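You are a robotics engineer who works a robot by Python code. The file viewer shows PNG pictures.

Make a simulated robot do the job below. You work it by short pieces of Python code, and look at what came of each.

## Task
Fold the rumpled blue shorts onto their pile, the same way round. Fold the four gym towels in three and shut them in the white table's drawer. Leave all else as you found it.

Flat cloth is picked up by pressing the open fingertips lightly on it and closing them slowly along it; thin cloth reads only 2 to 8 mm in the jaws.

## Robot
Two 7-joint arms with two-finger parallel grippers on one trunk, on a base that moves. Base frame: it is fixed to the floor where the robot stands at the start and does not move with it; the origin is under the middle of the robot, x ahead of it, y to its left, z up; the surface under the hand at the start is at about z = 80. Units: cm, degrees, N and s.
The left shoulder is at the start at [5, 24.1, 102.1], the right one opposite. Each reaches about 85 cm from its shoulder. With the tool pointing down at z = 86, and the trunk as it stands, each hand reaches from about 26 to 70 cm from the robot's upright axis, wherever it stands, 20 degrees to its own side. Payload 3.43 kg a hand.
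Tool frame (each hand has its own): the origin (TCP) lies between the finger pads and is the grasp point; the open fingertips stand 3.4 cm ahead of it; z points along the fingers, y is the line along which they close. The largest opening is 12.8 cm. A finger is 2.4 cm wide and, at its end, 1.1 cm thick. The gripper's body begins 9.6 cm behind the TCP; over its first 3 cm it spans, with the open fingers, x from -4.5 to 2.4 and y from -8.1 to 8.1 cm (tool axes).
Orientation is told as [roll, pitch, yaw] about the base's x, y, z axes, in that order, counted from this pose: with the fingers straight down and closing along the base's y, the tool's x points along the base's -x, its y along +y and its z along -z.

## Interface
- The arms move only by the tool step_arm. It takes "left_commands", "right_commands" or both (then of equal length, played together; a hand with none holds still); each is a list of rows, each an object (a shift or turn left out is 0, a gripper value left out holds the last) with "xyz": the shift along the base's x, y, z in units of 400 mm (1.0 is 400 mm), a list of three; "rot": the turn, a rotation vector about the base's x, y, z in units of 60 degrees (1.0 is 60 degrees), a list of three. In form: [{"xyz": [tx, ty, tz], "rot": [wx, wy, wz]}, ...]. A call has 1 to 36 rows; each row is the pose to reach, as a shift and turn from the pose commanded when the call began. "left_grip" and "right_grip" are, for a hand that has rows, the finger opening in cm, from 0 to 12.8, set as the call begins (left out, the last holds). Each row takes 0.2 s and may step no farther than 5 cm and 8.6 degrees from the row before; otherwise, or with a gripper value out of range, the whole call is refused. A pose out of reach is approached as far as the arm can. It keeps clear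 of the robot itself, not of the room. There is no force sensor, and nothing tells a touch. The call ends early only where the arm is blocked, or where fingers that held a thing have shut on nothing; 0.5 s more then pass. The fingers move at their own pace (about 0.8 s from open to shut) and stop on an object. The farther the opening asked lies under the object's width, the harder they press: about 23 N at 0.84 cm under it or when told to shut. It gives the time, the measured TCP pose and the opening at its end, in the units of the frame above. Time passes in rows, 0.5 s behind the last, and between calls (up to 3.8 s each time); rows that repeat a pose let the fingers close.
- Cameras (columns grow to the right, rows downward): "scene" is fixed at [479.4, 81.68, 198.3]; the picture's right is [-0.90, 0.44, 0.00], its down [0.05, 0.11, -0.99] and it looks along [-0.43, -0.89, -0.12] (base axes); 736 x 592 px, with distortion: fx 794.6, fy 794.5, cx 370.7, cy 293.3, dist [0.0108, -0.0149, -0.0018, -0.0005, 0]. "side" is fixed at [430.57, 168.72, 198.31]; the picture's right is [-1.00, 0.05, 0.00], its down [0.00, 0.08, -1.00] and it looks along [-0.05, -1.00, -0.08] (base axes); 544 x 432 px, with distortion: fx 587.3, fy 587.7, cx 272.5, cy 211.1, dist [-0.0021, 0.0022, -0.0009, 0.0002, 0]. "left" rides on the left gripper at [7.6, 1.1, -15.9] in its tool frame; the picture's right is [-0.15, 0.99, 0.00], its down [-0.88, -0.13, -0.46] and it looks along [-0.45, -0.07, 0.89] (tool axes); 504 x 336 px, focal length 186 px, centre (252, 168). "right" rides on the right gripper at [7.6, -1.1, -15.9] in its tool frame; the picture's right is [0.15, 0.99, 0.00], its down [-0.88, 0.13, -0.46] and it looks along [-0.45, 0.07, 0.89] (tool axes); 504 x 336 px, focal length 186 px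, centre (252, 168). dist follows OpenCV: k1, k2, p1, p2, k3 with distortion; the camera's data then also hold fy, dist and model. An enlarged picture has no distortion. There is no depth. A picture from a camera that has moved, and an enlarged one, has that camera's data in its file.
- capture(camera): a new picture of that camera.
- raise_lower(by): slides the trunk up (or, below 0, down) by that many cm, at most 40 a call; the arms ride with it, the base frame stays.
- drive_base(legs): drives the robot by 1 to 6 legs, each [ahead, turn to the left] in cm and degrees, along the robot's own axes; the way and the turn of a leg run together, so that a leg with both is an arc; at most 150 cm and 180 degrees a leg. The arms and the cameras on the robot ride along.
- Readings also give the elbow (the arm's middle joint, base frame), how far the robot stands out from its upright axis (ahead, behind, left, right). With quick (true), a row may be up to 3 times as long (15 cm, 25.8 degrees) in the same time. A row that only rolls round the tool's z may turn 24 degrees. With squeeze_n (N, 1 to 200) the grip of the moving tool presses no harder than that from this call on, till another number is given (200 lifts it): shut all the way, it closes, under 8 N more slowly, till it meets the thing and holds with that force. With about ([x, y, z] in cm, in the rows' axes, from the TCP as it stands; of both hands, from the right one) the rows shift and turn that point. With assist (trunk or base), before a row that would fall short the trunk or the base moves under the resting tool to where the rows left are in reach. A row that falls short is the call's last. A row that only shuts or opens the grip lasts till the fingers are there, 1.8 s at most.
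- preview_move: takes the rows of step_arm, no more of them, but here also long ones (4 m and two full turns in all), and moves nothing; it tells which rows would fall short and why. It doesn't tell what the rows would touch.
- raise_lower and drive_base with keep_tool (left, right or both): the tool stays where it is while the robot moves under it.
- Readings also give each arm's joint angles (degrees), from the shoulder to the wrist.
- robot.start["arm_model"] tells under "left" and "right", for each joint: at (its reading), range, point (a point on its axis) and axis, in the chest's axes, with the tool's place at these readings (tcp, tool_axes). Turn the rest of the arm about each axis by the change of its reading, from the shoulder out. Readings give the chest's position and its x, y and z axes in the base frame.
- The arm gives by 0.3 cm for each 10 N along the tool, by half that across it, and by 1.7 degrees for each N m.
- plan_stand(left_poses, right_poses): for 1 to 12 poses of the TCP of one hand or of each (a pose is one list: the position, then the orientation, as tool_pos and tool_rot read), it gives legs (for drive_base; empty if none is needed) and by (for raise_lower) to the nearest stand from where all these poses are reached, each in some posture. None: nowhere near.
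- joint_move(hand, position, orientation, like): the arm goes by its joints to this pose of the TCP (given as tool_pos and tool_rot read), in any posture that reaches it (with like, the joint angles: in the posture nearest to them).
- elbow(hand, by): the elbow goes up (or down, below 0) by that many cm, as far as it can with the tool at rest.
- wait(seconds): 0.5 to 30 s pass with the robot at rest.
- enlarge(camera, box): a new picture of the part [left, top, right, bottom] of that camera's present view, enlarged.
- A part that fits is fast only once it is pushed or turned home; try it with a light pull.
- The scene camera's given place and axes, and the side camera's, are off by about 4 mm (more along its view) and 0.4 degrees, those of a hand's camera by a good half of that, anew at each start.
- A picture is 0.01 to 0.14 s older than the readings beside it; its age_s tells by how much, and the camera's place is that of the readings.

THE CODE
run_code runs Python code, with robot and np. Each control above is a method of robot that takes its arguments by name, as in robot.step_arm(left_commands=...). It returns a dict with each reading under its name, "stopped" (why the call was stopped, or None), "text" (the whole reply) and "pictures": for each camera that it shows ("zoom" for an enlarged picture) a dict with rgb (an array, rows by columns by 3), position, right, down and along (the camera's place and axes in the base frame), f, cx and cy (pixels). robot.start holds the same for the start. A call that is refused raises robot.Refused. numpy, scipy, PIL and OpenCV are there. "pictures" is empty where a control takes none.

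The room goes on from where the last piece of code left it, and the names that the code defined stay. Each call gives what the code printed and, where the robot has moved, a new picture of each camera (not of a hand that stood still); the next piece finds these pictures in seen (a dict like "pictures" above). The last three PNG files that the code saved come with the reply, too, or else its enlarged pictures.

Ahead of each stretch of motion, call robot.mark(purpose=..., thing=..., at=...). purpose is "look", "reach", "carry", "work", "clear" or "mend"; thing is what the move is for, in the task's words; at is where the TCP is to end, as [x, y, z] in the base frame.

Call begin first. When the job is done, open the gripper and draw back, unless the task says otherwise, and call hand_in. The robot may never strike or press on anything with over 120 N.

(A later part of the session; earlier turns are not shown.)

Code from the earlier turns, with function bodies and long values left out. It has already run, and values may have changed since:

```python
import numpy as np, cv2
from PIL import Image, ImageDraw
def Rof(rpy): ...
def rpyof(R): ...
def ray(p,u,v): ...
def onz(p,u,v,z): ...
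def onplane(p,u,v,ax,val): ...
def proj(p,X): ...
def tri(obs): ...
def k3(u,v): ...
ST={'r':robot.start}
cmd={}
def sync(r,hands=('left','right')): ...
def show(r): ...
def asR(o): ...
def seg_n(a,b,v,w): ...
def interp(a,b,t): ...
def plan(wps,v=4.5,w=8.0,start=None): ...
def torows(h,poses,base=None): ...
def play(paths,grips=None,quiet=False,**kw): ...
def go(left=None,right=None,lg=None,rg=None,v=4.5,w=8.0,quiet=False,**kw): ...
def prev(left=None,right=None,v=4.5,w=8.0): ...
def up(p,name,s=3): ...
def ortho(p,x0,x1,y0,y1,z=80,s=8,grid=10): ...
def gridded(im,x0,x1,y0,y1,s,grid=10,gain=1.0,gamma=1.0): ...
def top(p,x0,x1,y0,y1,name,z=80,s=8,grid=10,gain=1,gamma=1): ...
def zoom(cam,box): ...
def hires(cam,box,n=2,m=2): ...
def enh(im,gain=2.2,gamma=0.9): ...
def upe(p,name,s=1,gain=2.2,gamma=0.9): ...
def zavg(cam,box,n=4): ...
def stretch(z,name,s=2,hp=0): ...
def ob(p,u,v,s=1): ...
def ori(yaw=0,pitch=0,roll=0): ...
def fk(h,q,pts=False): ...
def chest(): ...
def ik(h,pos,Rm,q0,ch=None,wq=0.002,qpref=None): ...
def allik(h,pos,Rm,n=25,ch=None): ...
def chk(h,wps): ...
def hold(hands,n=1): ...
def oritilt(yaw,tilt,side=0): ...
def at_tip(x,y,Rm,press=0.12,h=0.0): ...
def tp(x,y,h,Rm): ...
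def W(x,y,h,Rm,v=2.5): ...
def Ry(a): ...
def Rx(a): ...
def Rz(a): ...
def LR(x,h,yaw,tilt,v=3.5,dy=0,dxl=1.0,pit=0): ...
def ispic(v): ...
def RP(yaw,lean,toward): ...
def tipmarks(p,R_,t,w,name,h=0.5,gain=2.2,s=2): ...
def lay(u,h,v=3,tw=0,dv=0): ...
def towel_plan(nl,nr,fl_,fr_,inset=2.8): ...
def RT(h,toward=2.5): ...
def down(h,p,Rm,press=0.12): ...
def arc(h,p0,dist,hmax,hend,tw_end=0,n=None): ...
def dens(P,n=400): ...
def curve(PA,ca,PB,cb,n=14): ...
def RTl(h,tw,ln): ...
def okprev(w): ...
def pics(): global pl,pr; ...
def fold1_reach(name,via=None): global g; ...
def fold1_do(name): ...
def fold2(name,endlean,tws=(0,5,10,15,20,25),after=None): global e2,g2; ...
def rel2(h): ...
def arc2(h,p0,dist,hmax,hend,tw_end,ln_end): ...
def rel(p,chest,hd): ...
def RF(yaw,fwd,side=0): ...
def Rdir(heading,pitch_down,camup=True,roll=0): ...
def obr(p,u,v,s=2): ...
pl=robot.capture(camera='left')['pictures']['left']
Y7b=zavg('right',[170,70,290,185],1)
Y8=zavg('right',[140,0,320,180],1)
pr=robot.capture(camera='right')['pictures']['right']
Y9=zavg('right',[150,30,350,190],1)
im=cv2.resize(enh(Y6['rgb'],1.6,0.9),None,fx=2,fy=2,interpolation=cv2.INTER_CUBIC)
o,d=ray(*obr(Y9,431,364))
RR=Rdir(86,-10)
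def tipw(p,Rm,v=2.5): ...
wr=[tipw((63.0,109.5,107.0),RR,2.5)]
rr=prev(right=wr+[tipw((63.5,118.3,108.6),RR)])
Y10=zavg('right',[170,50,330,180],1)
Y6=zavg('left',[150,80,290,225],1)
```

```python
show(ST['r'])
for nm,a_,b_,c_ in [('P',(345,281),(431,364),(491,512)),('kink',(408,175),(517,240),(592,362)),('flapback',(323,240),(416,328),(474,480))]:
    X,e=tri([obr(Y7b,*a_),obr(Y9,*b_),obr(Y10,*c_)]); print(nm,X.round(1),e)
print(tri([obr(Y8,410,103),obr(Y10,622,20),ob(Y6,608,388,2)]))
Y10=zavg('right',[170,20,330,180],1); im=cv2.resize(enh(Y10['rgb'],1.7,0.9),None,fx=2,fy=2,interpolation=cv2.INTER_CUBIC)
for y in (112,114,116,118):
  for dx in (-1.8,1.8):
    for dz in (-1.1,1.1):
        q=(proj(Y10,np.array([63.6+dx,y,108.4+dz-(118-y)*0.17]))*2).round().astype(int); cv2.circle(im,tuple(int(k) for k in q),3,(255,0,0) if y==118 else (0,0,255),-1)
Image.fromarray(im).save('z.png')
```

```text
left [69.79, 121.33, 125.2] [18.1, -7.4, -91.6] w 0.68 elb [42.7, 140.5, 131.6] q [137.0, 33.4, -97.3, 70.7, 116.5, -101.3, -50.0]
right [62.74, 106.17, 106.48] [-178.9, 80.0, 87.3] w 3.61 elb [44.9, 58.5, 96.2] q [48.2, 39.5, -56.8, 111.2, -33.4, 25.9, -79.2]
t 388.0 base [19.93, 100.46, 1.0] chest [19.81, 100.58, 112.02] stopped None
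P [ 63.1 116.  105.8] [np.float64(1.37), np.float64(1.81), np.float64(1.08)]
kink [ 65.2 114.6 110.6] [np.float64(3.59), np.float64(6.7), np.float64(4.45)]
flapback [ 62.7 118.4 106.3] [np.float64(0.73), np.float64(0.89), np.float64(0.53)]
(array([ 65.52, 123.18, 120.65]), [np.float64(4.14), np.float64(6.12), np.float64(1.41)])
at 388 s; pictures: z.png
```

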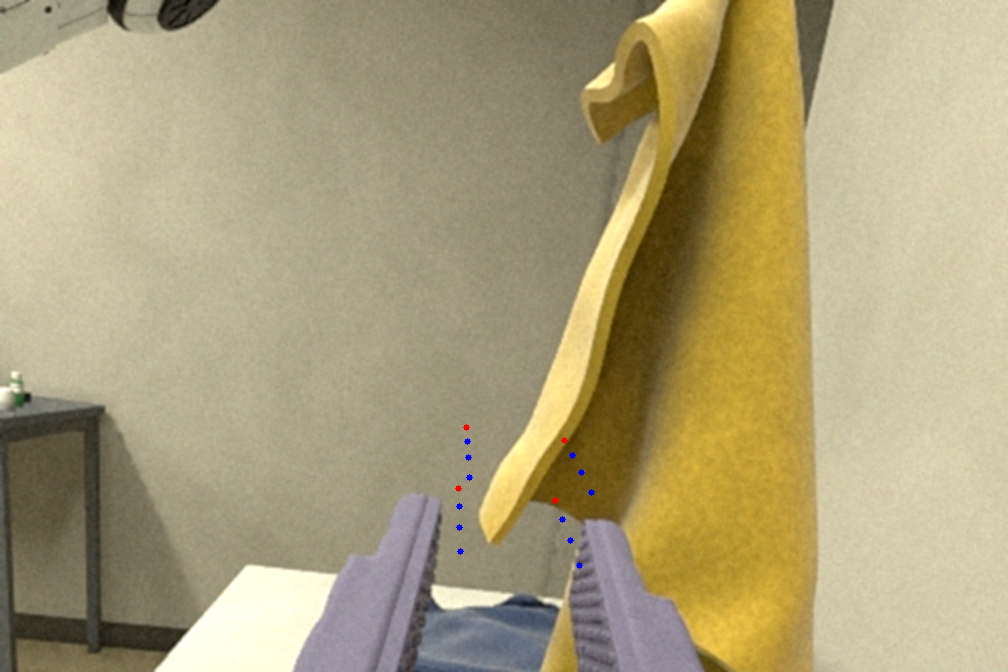

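```python
RR=Rdir(88,-10)
wr=[tipw((63.7,113.5,107.2),RR,2.5),tipw((63.9,119.4,108.0),RR,1.8)]
rr=prev(right=wr)
if 'every row' in rr['text']:
    r=go(right=wr)
    Y10=zavg('right',[170,50,330,180],1); Image.fromarray(enh(Y10['rgb'],1.7,0.9)).resize((1008,672),Image.LANCZOS).save('z0.png')
    Y6=zavg('left',[150,80,290,225],1); upe(Y6,'z1.png',2,1.6,0.9)
```

```text
every row is in reach
left [69.8, 121.32, 125.19] [18.1, -7.4, -91.6] w 0.68 elb [42.7, 140.5, 131.6] q [137.0, 33.4, -97.3, 70.8, 116.5, -101.3, -50.0]
right [63.78, 116.07, 107.45] [-178.7, 79.9, 89.3] w 3.61 elb [50.3, 66.3, 96.8] q [57.0, 23.4, -65.1, 100.7, -38.5, 20.0, -75.5]
t 390.0 base [19.93, 100.46, 1.0] chest [19.82, 100.57, 112.02] stopped None
at 390 s; pictures: scene, right, side, z0.png, z1.png
```

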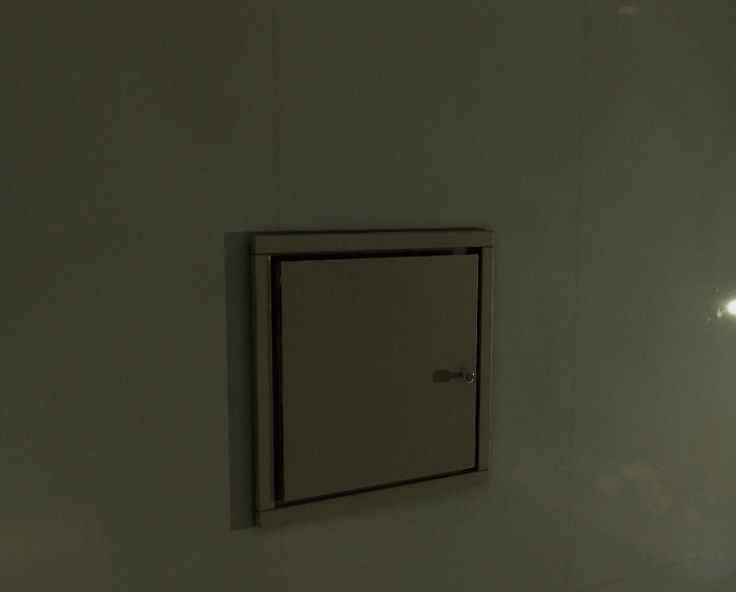

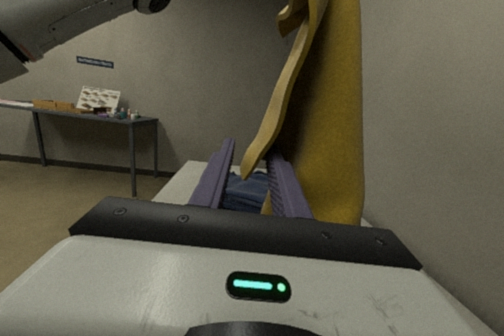

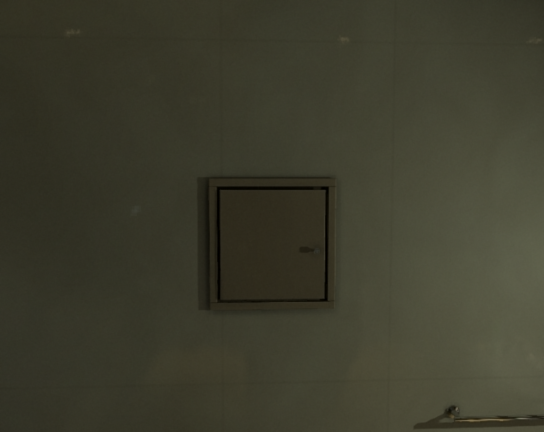

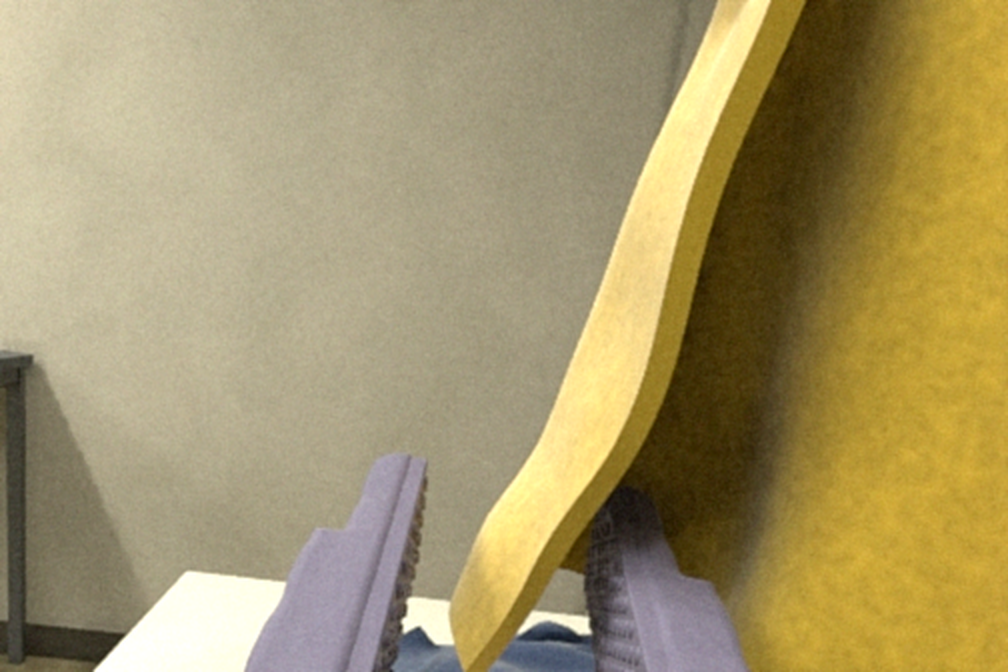

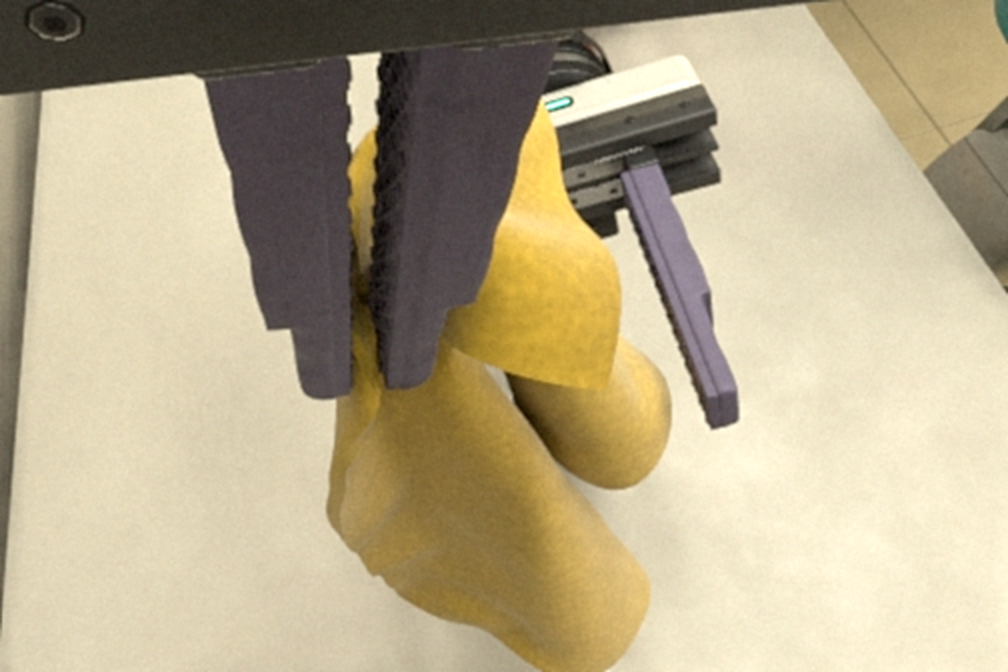

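```python
p0=cmd['right'][0]
r=play({'right':[(p0+np.array([0.1,0.4,0.2])*k,cmd['right'][1]) for k in (1,2,2,2,2)]},{'right':0},squeeze_n=200)
Y10=zavg('right',[170,50,330,190],1); Image.fromarray(enh(Y10['rgb'],1.7,0.9)).resize((1008,672),Image.LANCZOS).save('z0.png')
Y6=zavg('left',[150,80,290,225],1); upe(Y6,'z1.png',2,1.6,0.9)
```

```text
left [69.8, 121.34, 125.18] [18.1, -7.4, -91.6] w 0.68 elb [42.7, 140.5, 131.6] q [137.0, 33.4, -97.3, 70.7, 116.5, -101.3, -49.9]
right [64.0, 116.87, 107.81] [-179.0, 80.0, 88.9] w 0.3 elb [50.8, 66.99, 97.2] q [58.1, 22.1, -65.7, 99.7, -38.8, 19.4, -74.9]
t 391.5 base [19.93, 100.46, 1.0] chest [19.83, 100.58, 112.02] stopped None
at 393 s; pictures: scene, right, side, z0.png, z1.png
```

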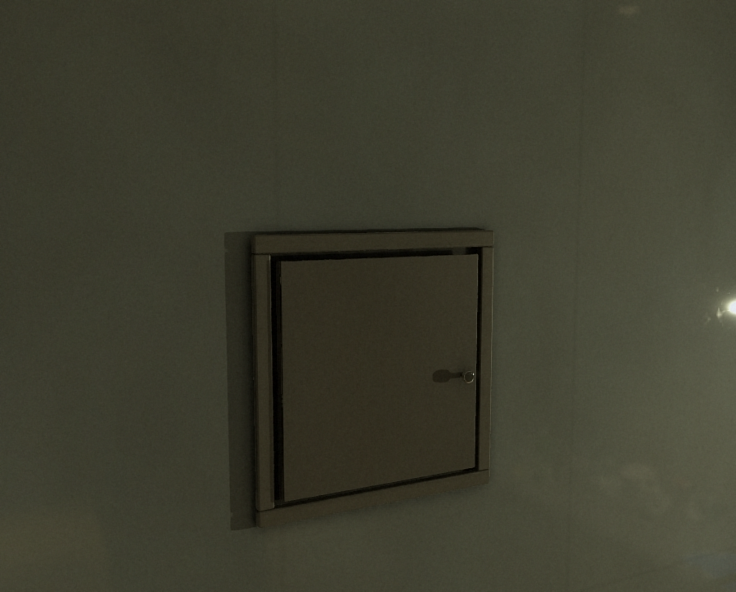

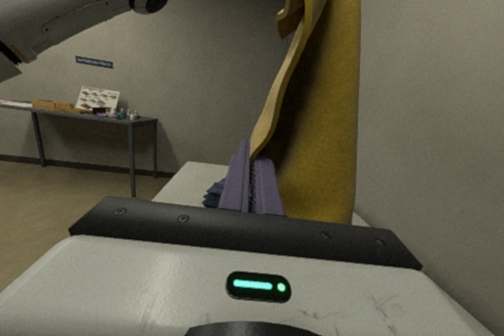

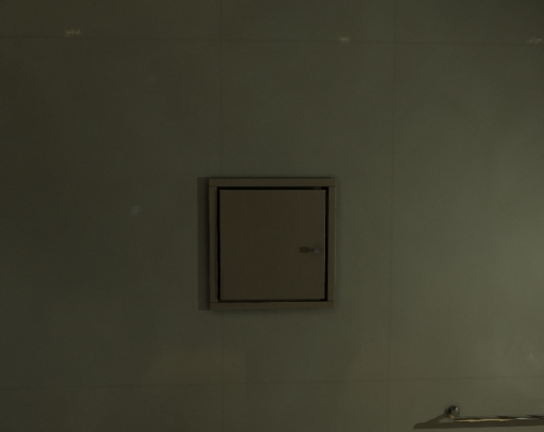

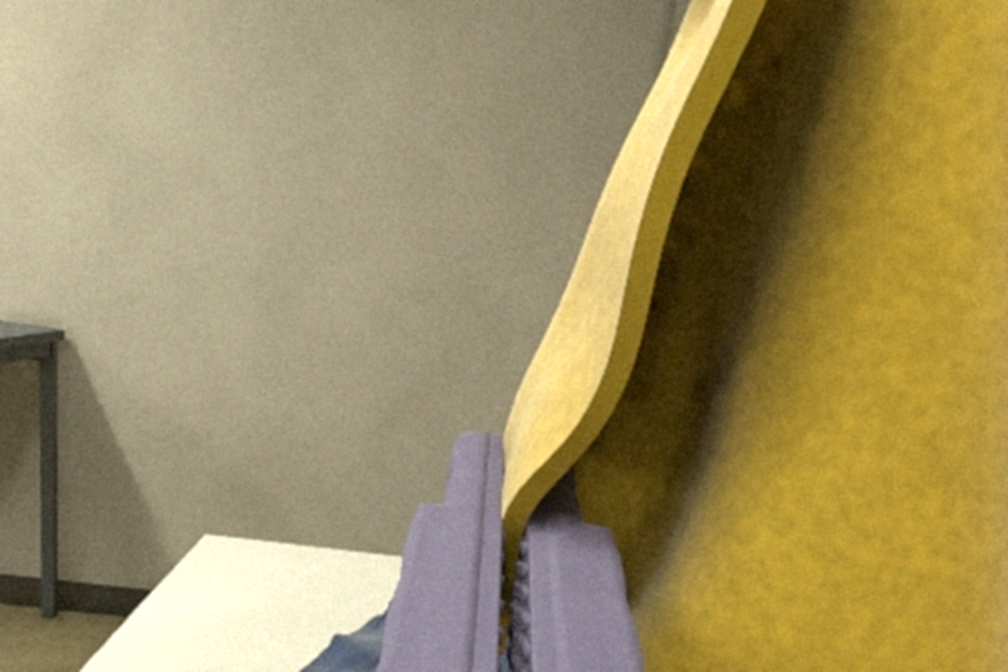

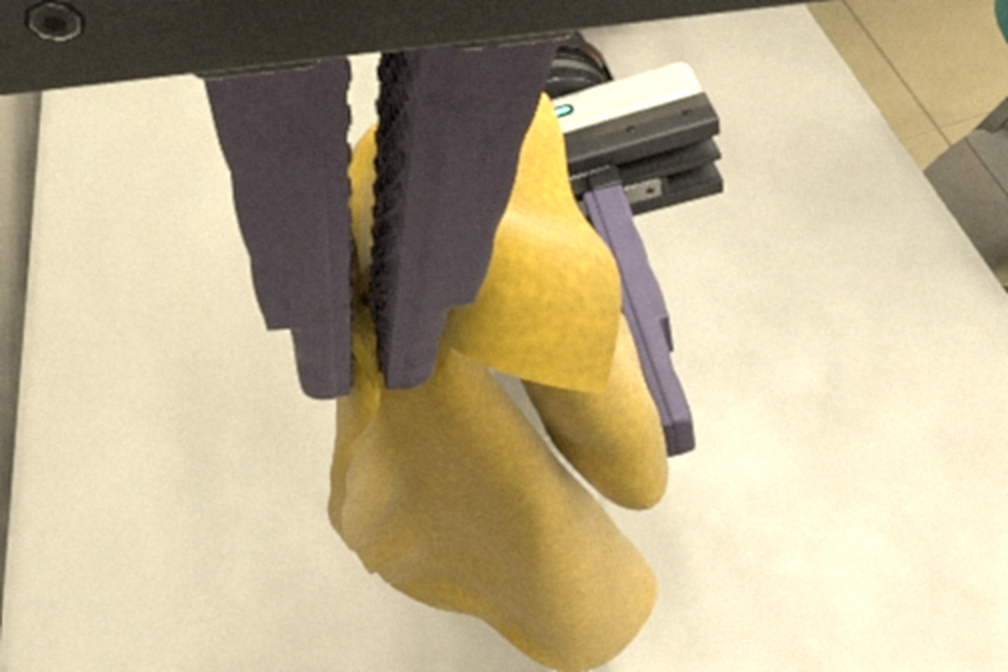

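```python
robot.mark(purpose='work',thing='yellow gym towel',at=[68,92,124])
RLc=cmd['left'][1]
wl=[tipw((70.5,119.5,122),RLc,3),tipw((69.5,116.5,121.5),RP(0,-10,-15),3),tipw((68,113,121),RP(0,-14,-12),3)]
wr=[tipw((65,111,109.5),Rdir(89,10),3),tipw((66.5,101.5,114.5),RP(0,58,-5),3),tipw((68,94,120.5),RP(0,38,-10),3)]
chk('right',wr)
if okprev({'left':wl,'right':wr}): r=go(left=wl,right=wr)
pics(); upe(pl,'l.png',2,1.7); Image.fromarray(enh(pr['rgb'],1.8,0.9)).resize((1008,672),Image.LANCZOS).save('r.png')
```

```text
right [ 64.94 107.65 110.09] [ 82.  40. -76. 105. -43.  31. -51.] 0.0 [ 50.  58. 109.]
right [ 66.34  98.62 116.29] [104.  45. -78.  97. -47.  60. -40.] 0.0 [ 48.  56. 118.]
right [ 67.53  91.91 123.14] [121.  39. -81.  81. -51.  85. -38.] 0.0 [ 47.  59. 125.]
every row is in reach
left [67.29, 113.87, 124.22] [12.3, -13.6, -92.7] w 0.68 elb [44.4, 138.3, 131.6] q [134.2, 28.7, -93.3, 72.1, 123.7, -99.6, -41.4]
right [67.55, 91.87, 123.15] [12.6, 37.2, -82.2] w 0.3 elb [46.0, 58.7, 126.8] q [125.5, 39.7, -87.8, 81.2, -47.2, 82.5, -40.8]
t 396.1 base [19.93, 100.46, 1.0] chest [19.83, 100.59, 112.12] stopped None
at 396 s; pictures: scene, right, left, side, l.png, r.png
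```

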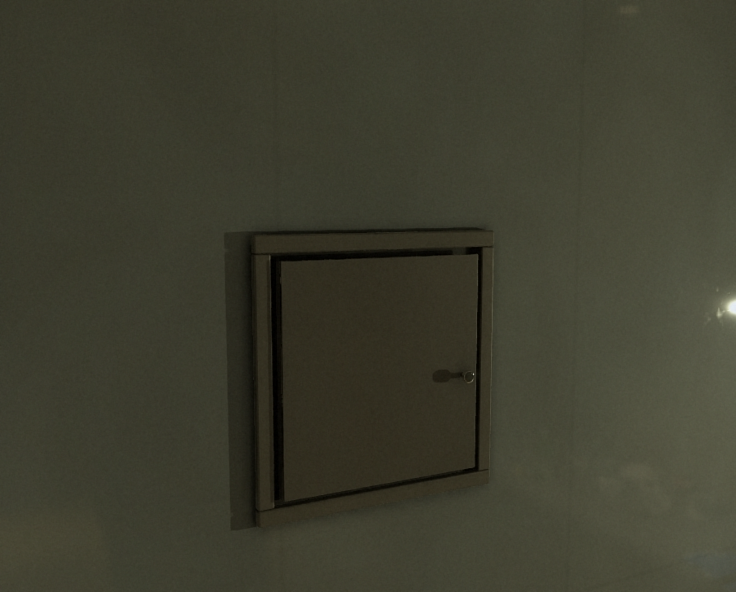

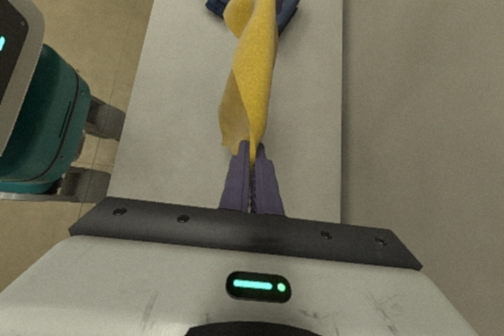

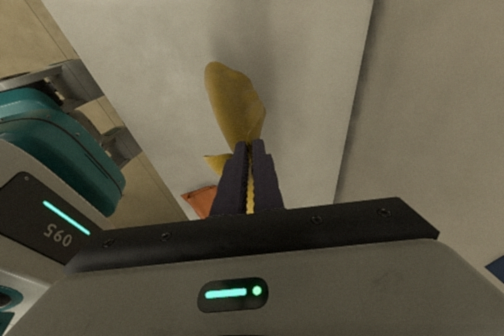

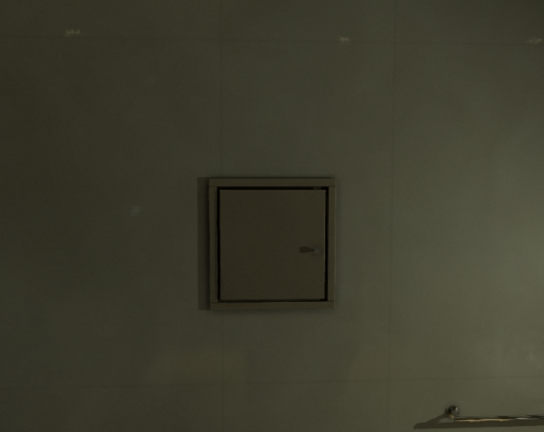

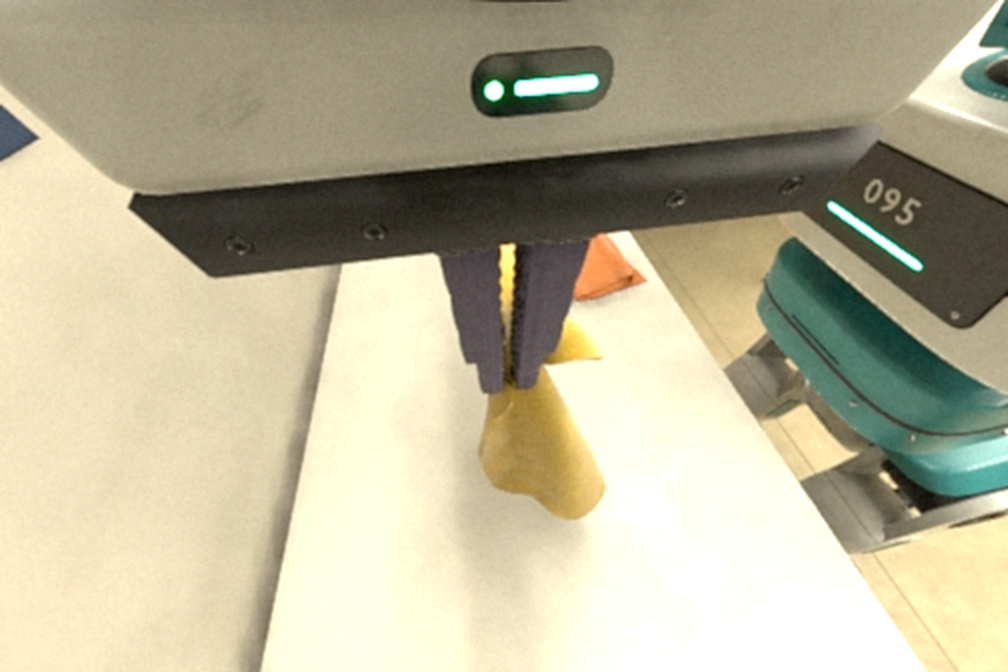

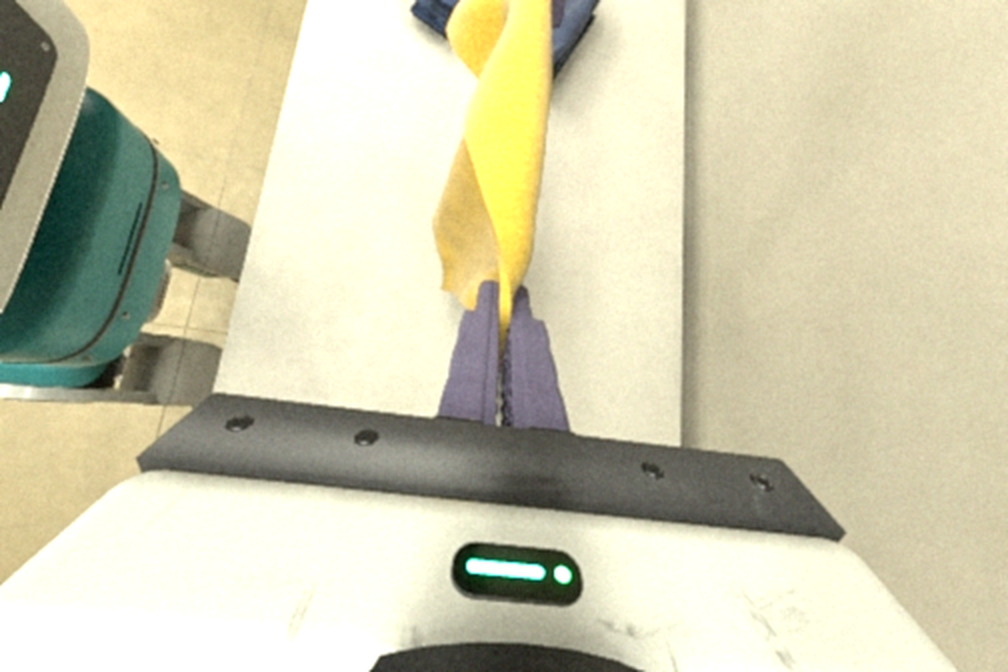

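```python
Y6=zavg('left',[170,60,300,210],1); upe(Y6,'z1.png',2,1.5,1.0)
Y10=zavg('right',[180,0,320,175],1); Image.fromarray(enh(Y10['rgb'],1.4,1.0)).resize((1008,672),Image.LANCZOS).save('z0.png')
def lay2(x,h,twl,twr,v=3.5,lr=38,ll=-14,yl=110.5,yr=90.5): return (W(x,yl,h,RP(0,ll,twl),v),W(x,yr,h,RP(0,lr,twr),v))
S=[lay2(55,41,-8,-5),lay2(47,38,-3,0),lay2(49,33,-5,-3),lay2(58,24,-5,-3),lay2(68,14,-5,-3,lr=32),lay2(76,6,-5,-3,lr=28),lay2(80,2,0,0,lr=25)]
rr=prev(left=[s[0] for s in S],right=[s[1] for s in S]); chk('left',[s[0] for s in S]); chk('right',[s[1] for s in S])
```

```text
every row is in reach
left [ 54.54 111.32 124.27] [142.  35. -90.  94. 136. -99. -23.] 0.0 [ 40. 141. 133.]
left [ 46.83 111.32 121.29] [145.  41. -88. 108. 144. -96. -13.] 0.0 [ 38. 144. 132.]
left [ 48.71 111.32 116.29] [141.  43. -90. 116. 138. -89. -13.] 0.0 [ 39. 145. 131.]
left [ 57.71 111.32 107.29] [ 128.   42. -100.  113.  123.  -79.  -22.] 0.0 [ 43. 144. 127.]
left [ 67.71 111.32  97.29] [ 114.   35. -107.   99.  112.  -70.  -33.] 0.0 [ 48. 142. 122.]
left [ 75.71 111.32  89.29] [ 102.   27. -109.   78.  110.  -65.  -45.] 0.0 [ 52. 137. 117.]
left [ 80.   111.32  85.3 ] [  94.   16. -107.   54.  115.  -71.  -59.] 0.0 [ 55. 132. 113.]
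right [ 54.77  88.41 123.67] [133.  55. -84. 103. -39.  85. -27.] 0.0 [ 40.  53. 126.]
right [ 47.    88.41 120.68] [135.  62. -83. 118. -33.  82. -18.] 0.0 [ 37.  50. 124.]
right [ 48.86  88.41 115.68] [131.  66. -86. 125. -39.  76. -22.] 0.0 [ 36.  49. 121.]
right [ 57.86  88.41 106.68] [117.  63. -95. 119. -52.  67. -35.] 0.0 [ 40.  50. 119.]
right [67.85 88.7  96.88] [ 105.   50. -102.  101.  -60.   63.  -45.] 0.0 [ 46.  54. 117.]
right [75.84 88.9  89.  ] [  96.   38. -104.   79.  -62.   61.  -56.] 0.0 [ 51.  60. 114.]
right [80.   89.06 85.08] [  91.   27. -103.   59.  -60.   67.  -64.] 0.0 [ 54.  65. 112.]
at 402 s; pictures: scene, side, z1.png, z0.png
```

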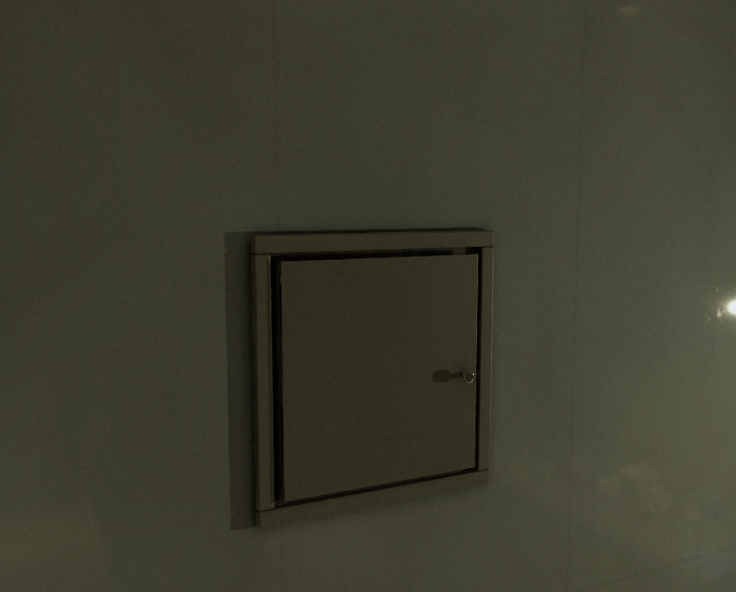

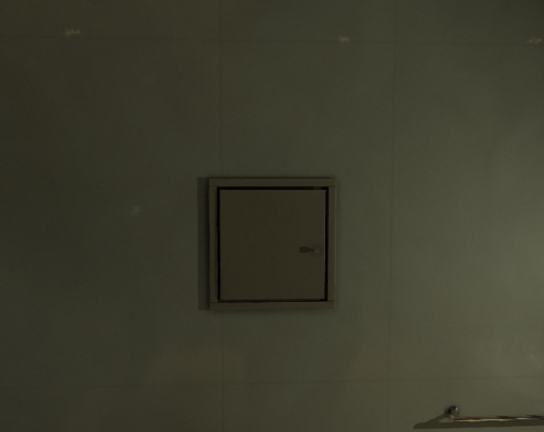

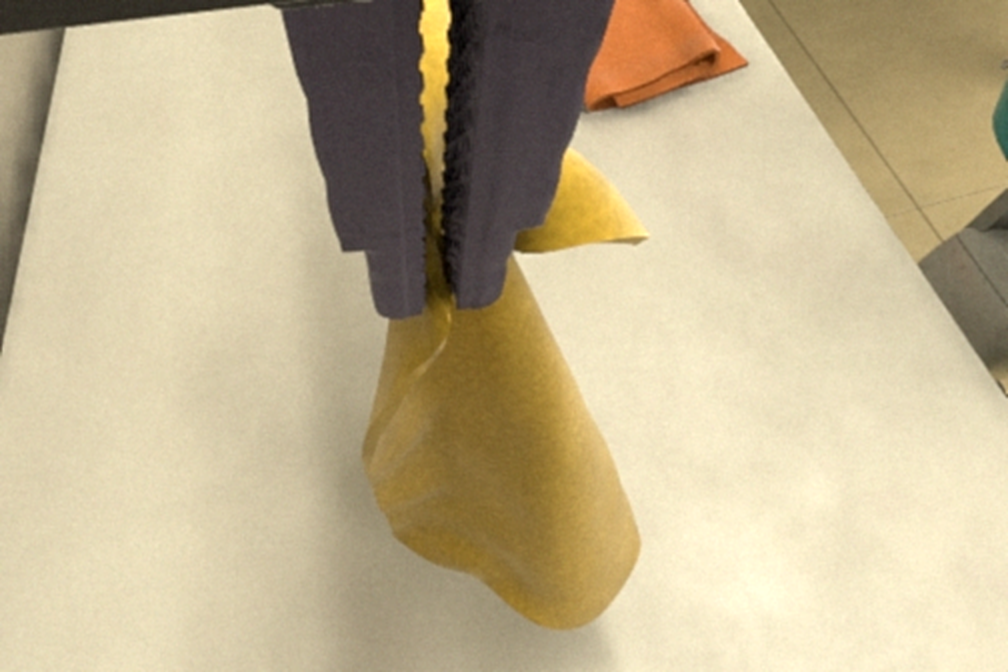

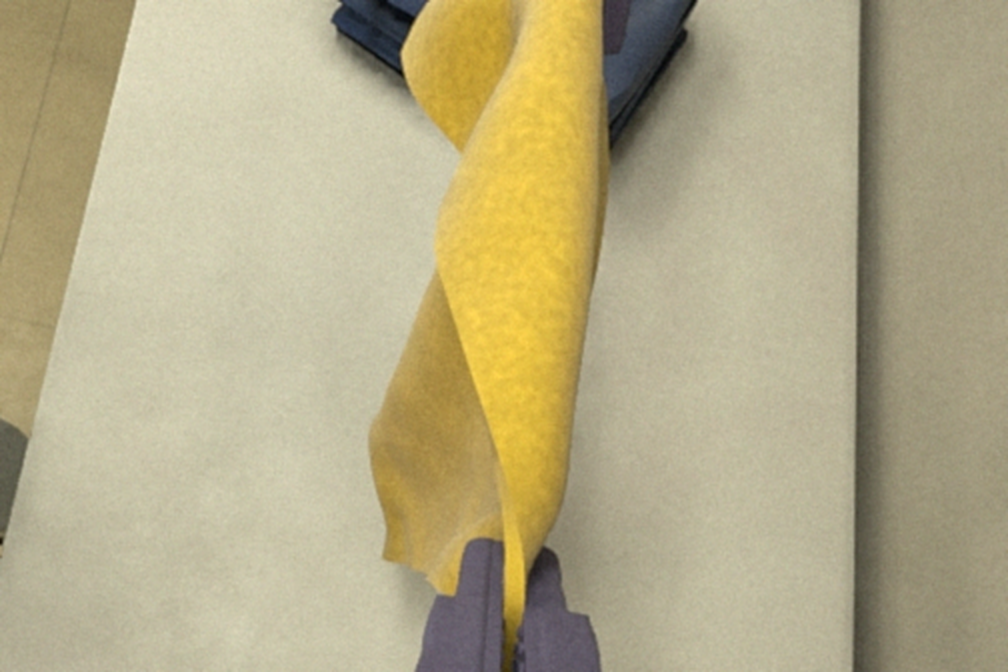

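```python
S=[lay2(56,42,-8,-5,3),lay2(46.5,40.5,-3,0,2.5),lay2(47.5,35,-5,-3,2.5),lay2(57,25,-5,-3,3),lay2(68,14.5,-5,-3,3,lr=32),lay2(76,6.5,-5,-3,3,lr=28),lay2(80,2.2,0,0,2.5,lr=25)]
robot.mark(purpose='work',thing='yellow gym towel',at=list(S[-1][0][0]))
w_={'left':[s[0] for s in S],'right':[s[1] for s in S]}
if okprev(w_): r=go(left=w_['left'],right=w_['right'])
pics(); upe(pl,'l.png',2,1.7); Image.fromarray(enh(pr['rgb'],1.8,0.9)).resize((1008,672),Image.LANCZOS).save('r.png')
top(pr,35,95,75,130,'t.png',s=12,grid=5,gain=1.7,z=80.5)
```

```text
every row is in reach
left [79.97, 111.32, 85.49] [0.0, -14.2, -90.0] w 0.68 elb [54.5, 132.3, 113.3] q [93.4, 16.6, -106.4, 53.7, 114.2, -71.9, -58.4]
right [80.01, 89.11, 85.28] [0.3, 24.9, -89.9] w 0.3 elb [54.0, 64.9, 111.8] q [90.3, 26.7, -102.4, 59.1, -60.9, 67.1, -63.9]
t 408.2 base [19.93, 100.46, 1.0] chest [19.79, 100.58, 112.07] stopped None
at 409 s; pictures: scene, right, left, side, l.png, r.png, t.png
```

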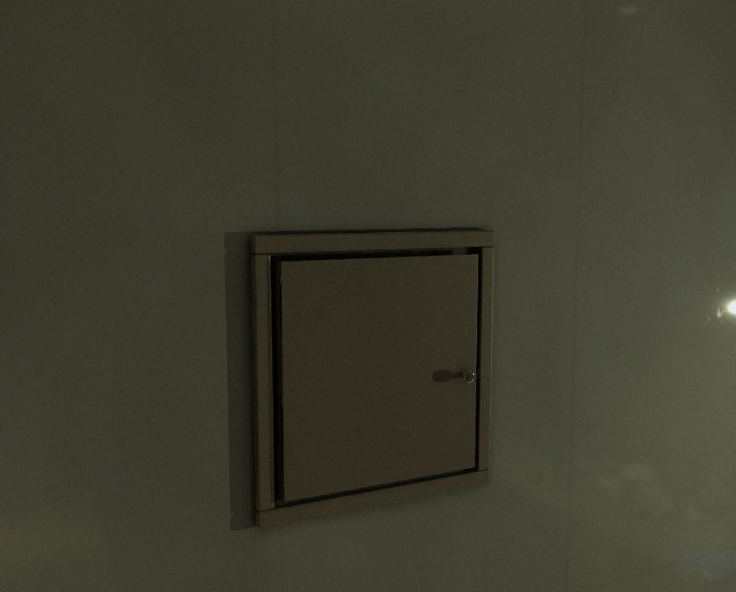

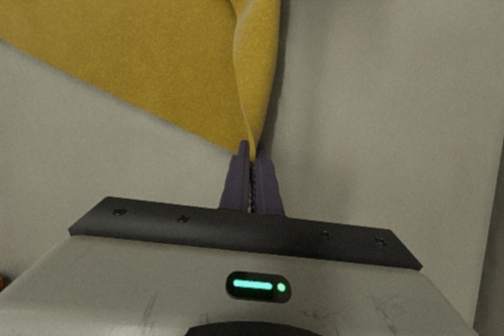

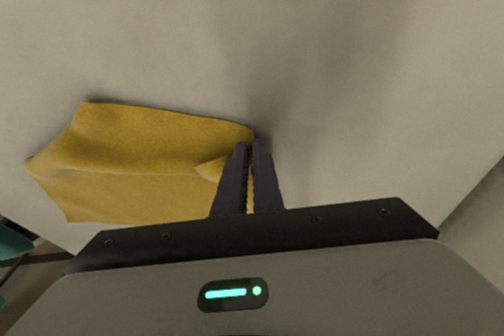

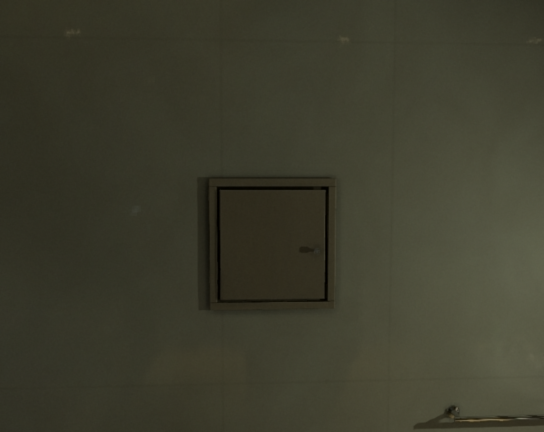

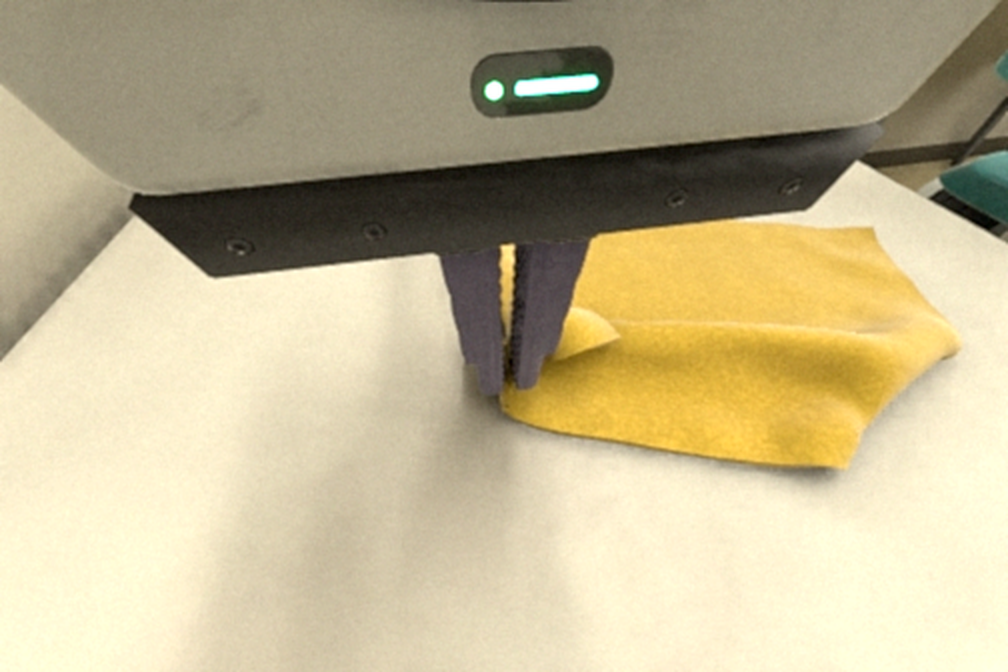

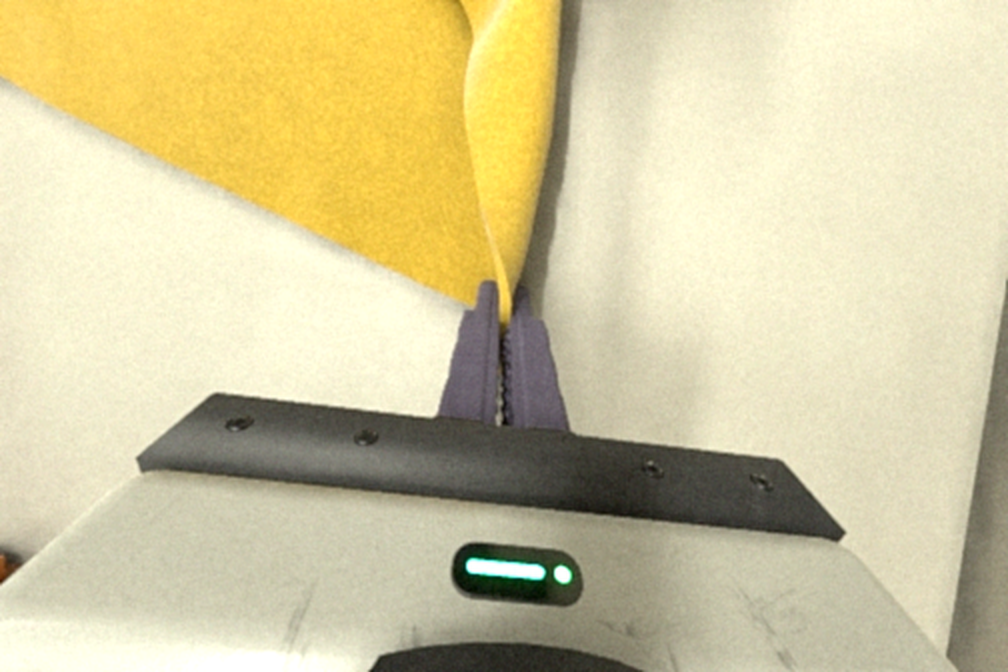

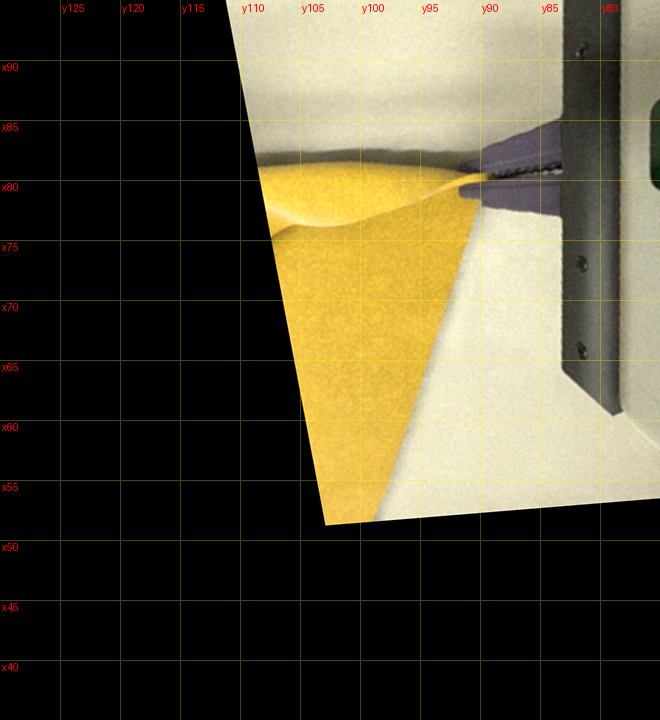

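```python
robot.mark(purpose='reach',thing='yellow gym towel',at=[78,112,92])
p0=cmd['left'][0]
wl=[(p0,None),(p0+[0,0,0.6],None,0.2),(p0+[0.5,1,5],None,2.5),W(76,114,14,RP(0,-8,0),4)]
r=go(left=wl,lg=5)
pics(); upe(pl,'l.png',2,1.7); top(pl,35,95,80,135,'t.png',s=12,grid=5,gain=1.6,z=80.5)
Z11=zavg('left',[170,70,350,200],3); upe(Z11,'z.png',2,1.6,1.0)
```

```text
left [75.99, 114.55, 97.41] [-0.1, -8.0, -89.8] w 4.98 elb [52.0, 135.9, 121.2] q [109.3, 23.5, -107.6, 68.0, 116.1, -82.9, -49.8]
right [80.02, 89.12, 85.26] [0.3, 24.9, -89.9] w 0.3 elb [54.0, 64.8, 111.8] q [90.4, 26.8, -102.4, 59.3, -60.9, 67.0, -63.8]
t 411.7 base [19.94, 100.46, 1.0] chest [19.83, 100.58, 112.07] stopped None
at 412 s; pictures: scene, left, side, l.png, t.png, z.png
```

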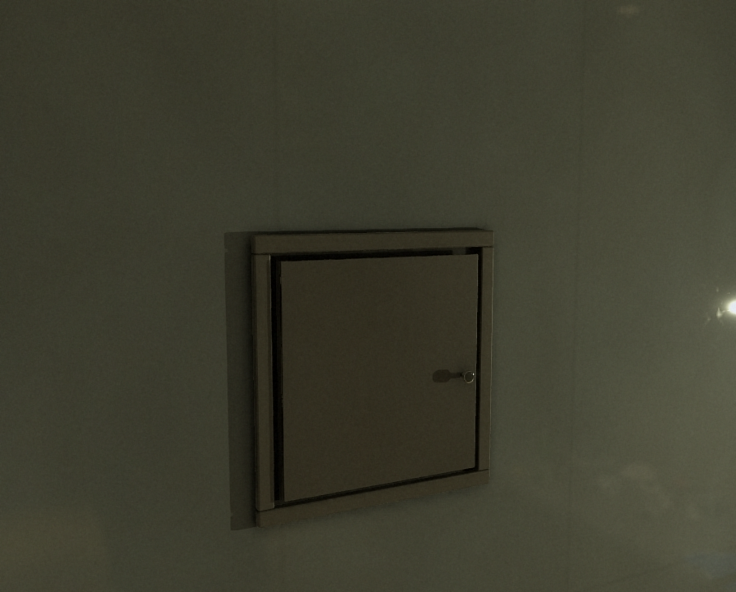

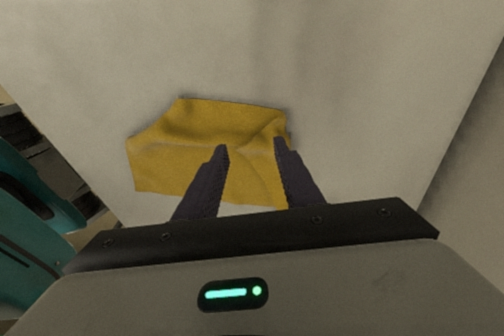

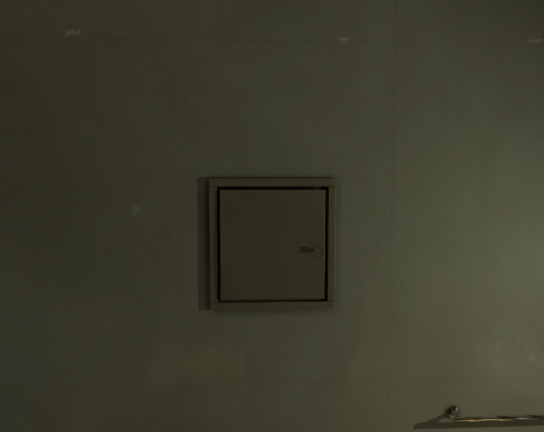

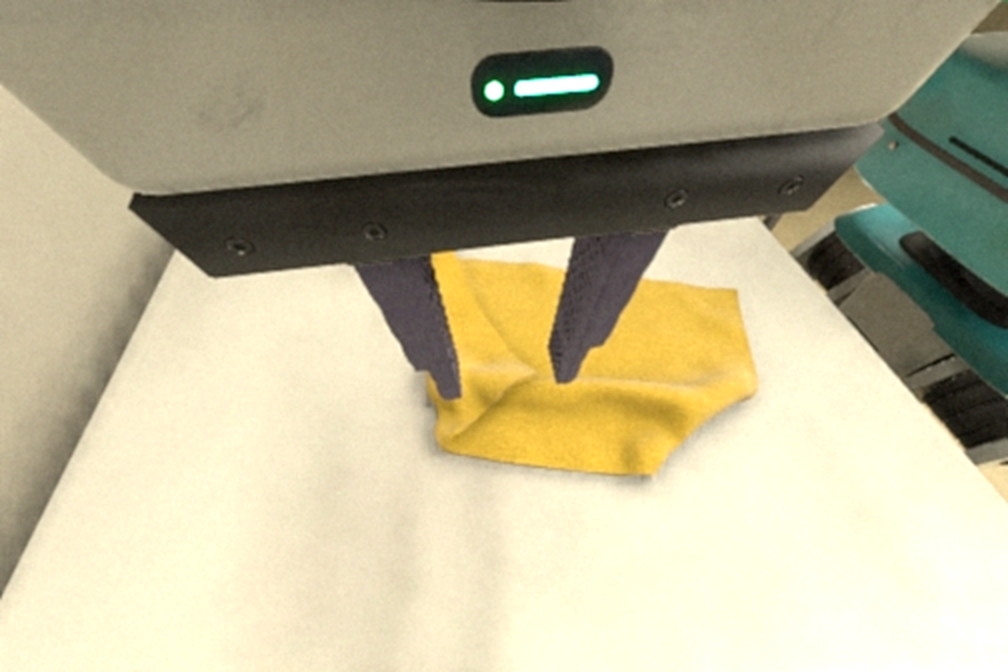

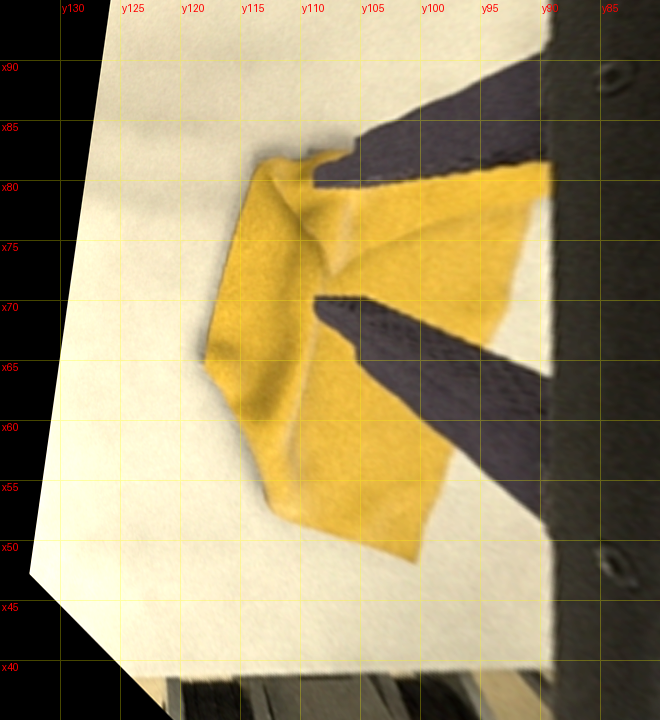

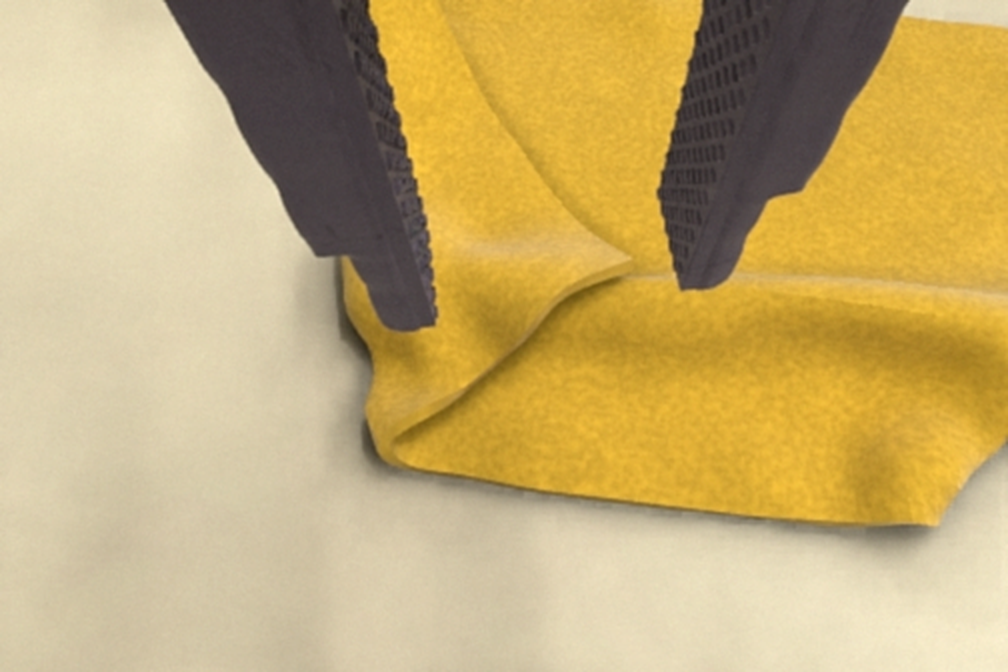

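```python
RG=RP(0,-2,0)
r=go(left=[W(74,108.5,8,RG,3)])
Z12=zavg('left',[170,70,350,200],3); upe(Z12,'z.png',2,1.6,1.0)
ZR=zavg('right',[170,0,320,100],3); Image.fromarray(enh(ZR['rgb'],1.5,1.0)).resize((1008,672),Image.LANCZOS).save('z0.png')
```

```text
left [73.96, 108.7, 91.35] [0.2, -2.0, -89.9] w 4.98 elb [53.8, 131.5, 119.4] q [105.3, 14.9, -110.0, 71.5, 110.4, -78.4, -38.8]
right [80.01, 89.15, 85.29] [0.3, 24.9, -89.9] w 0.3 elb [54.0, 64.8, 111.8] q [90.4, 26.8, -102.4, 59.3, -60.9, 67.0, -63.8]
t 412.8 base [19.93, 100.46, 1.0] chest [19.81, 100.6, 112.07] stopped None
at 413 s; pictures: scene, left, side, z.png, z0.png
```

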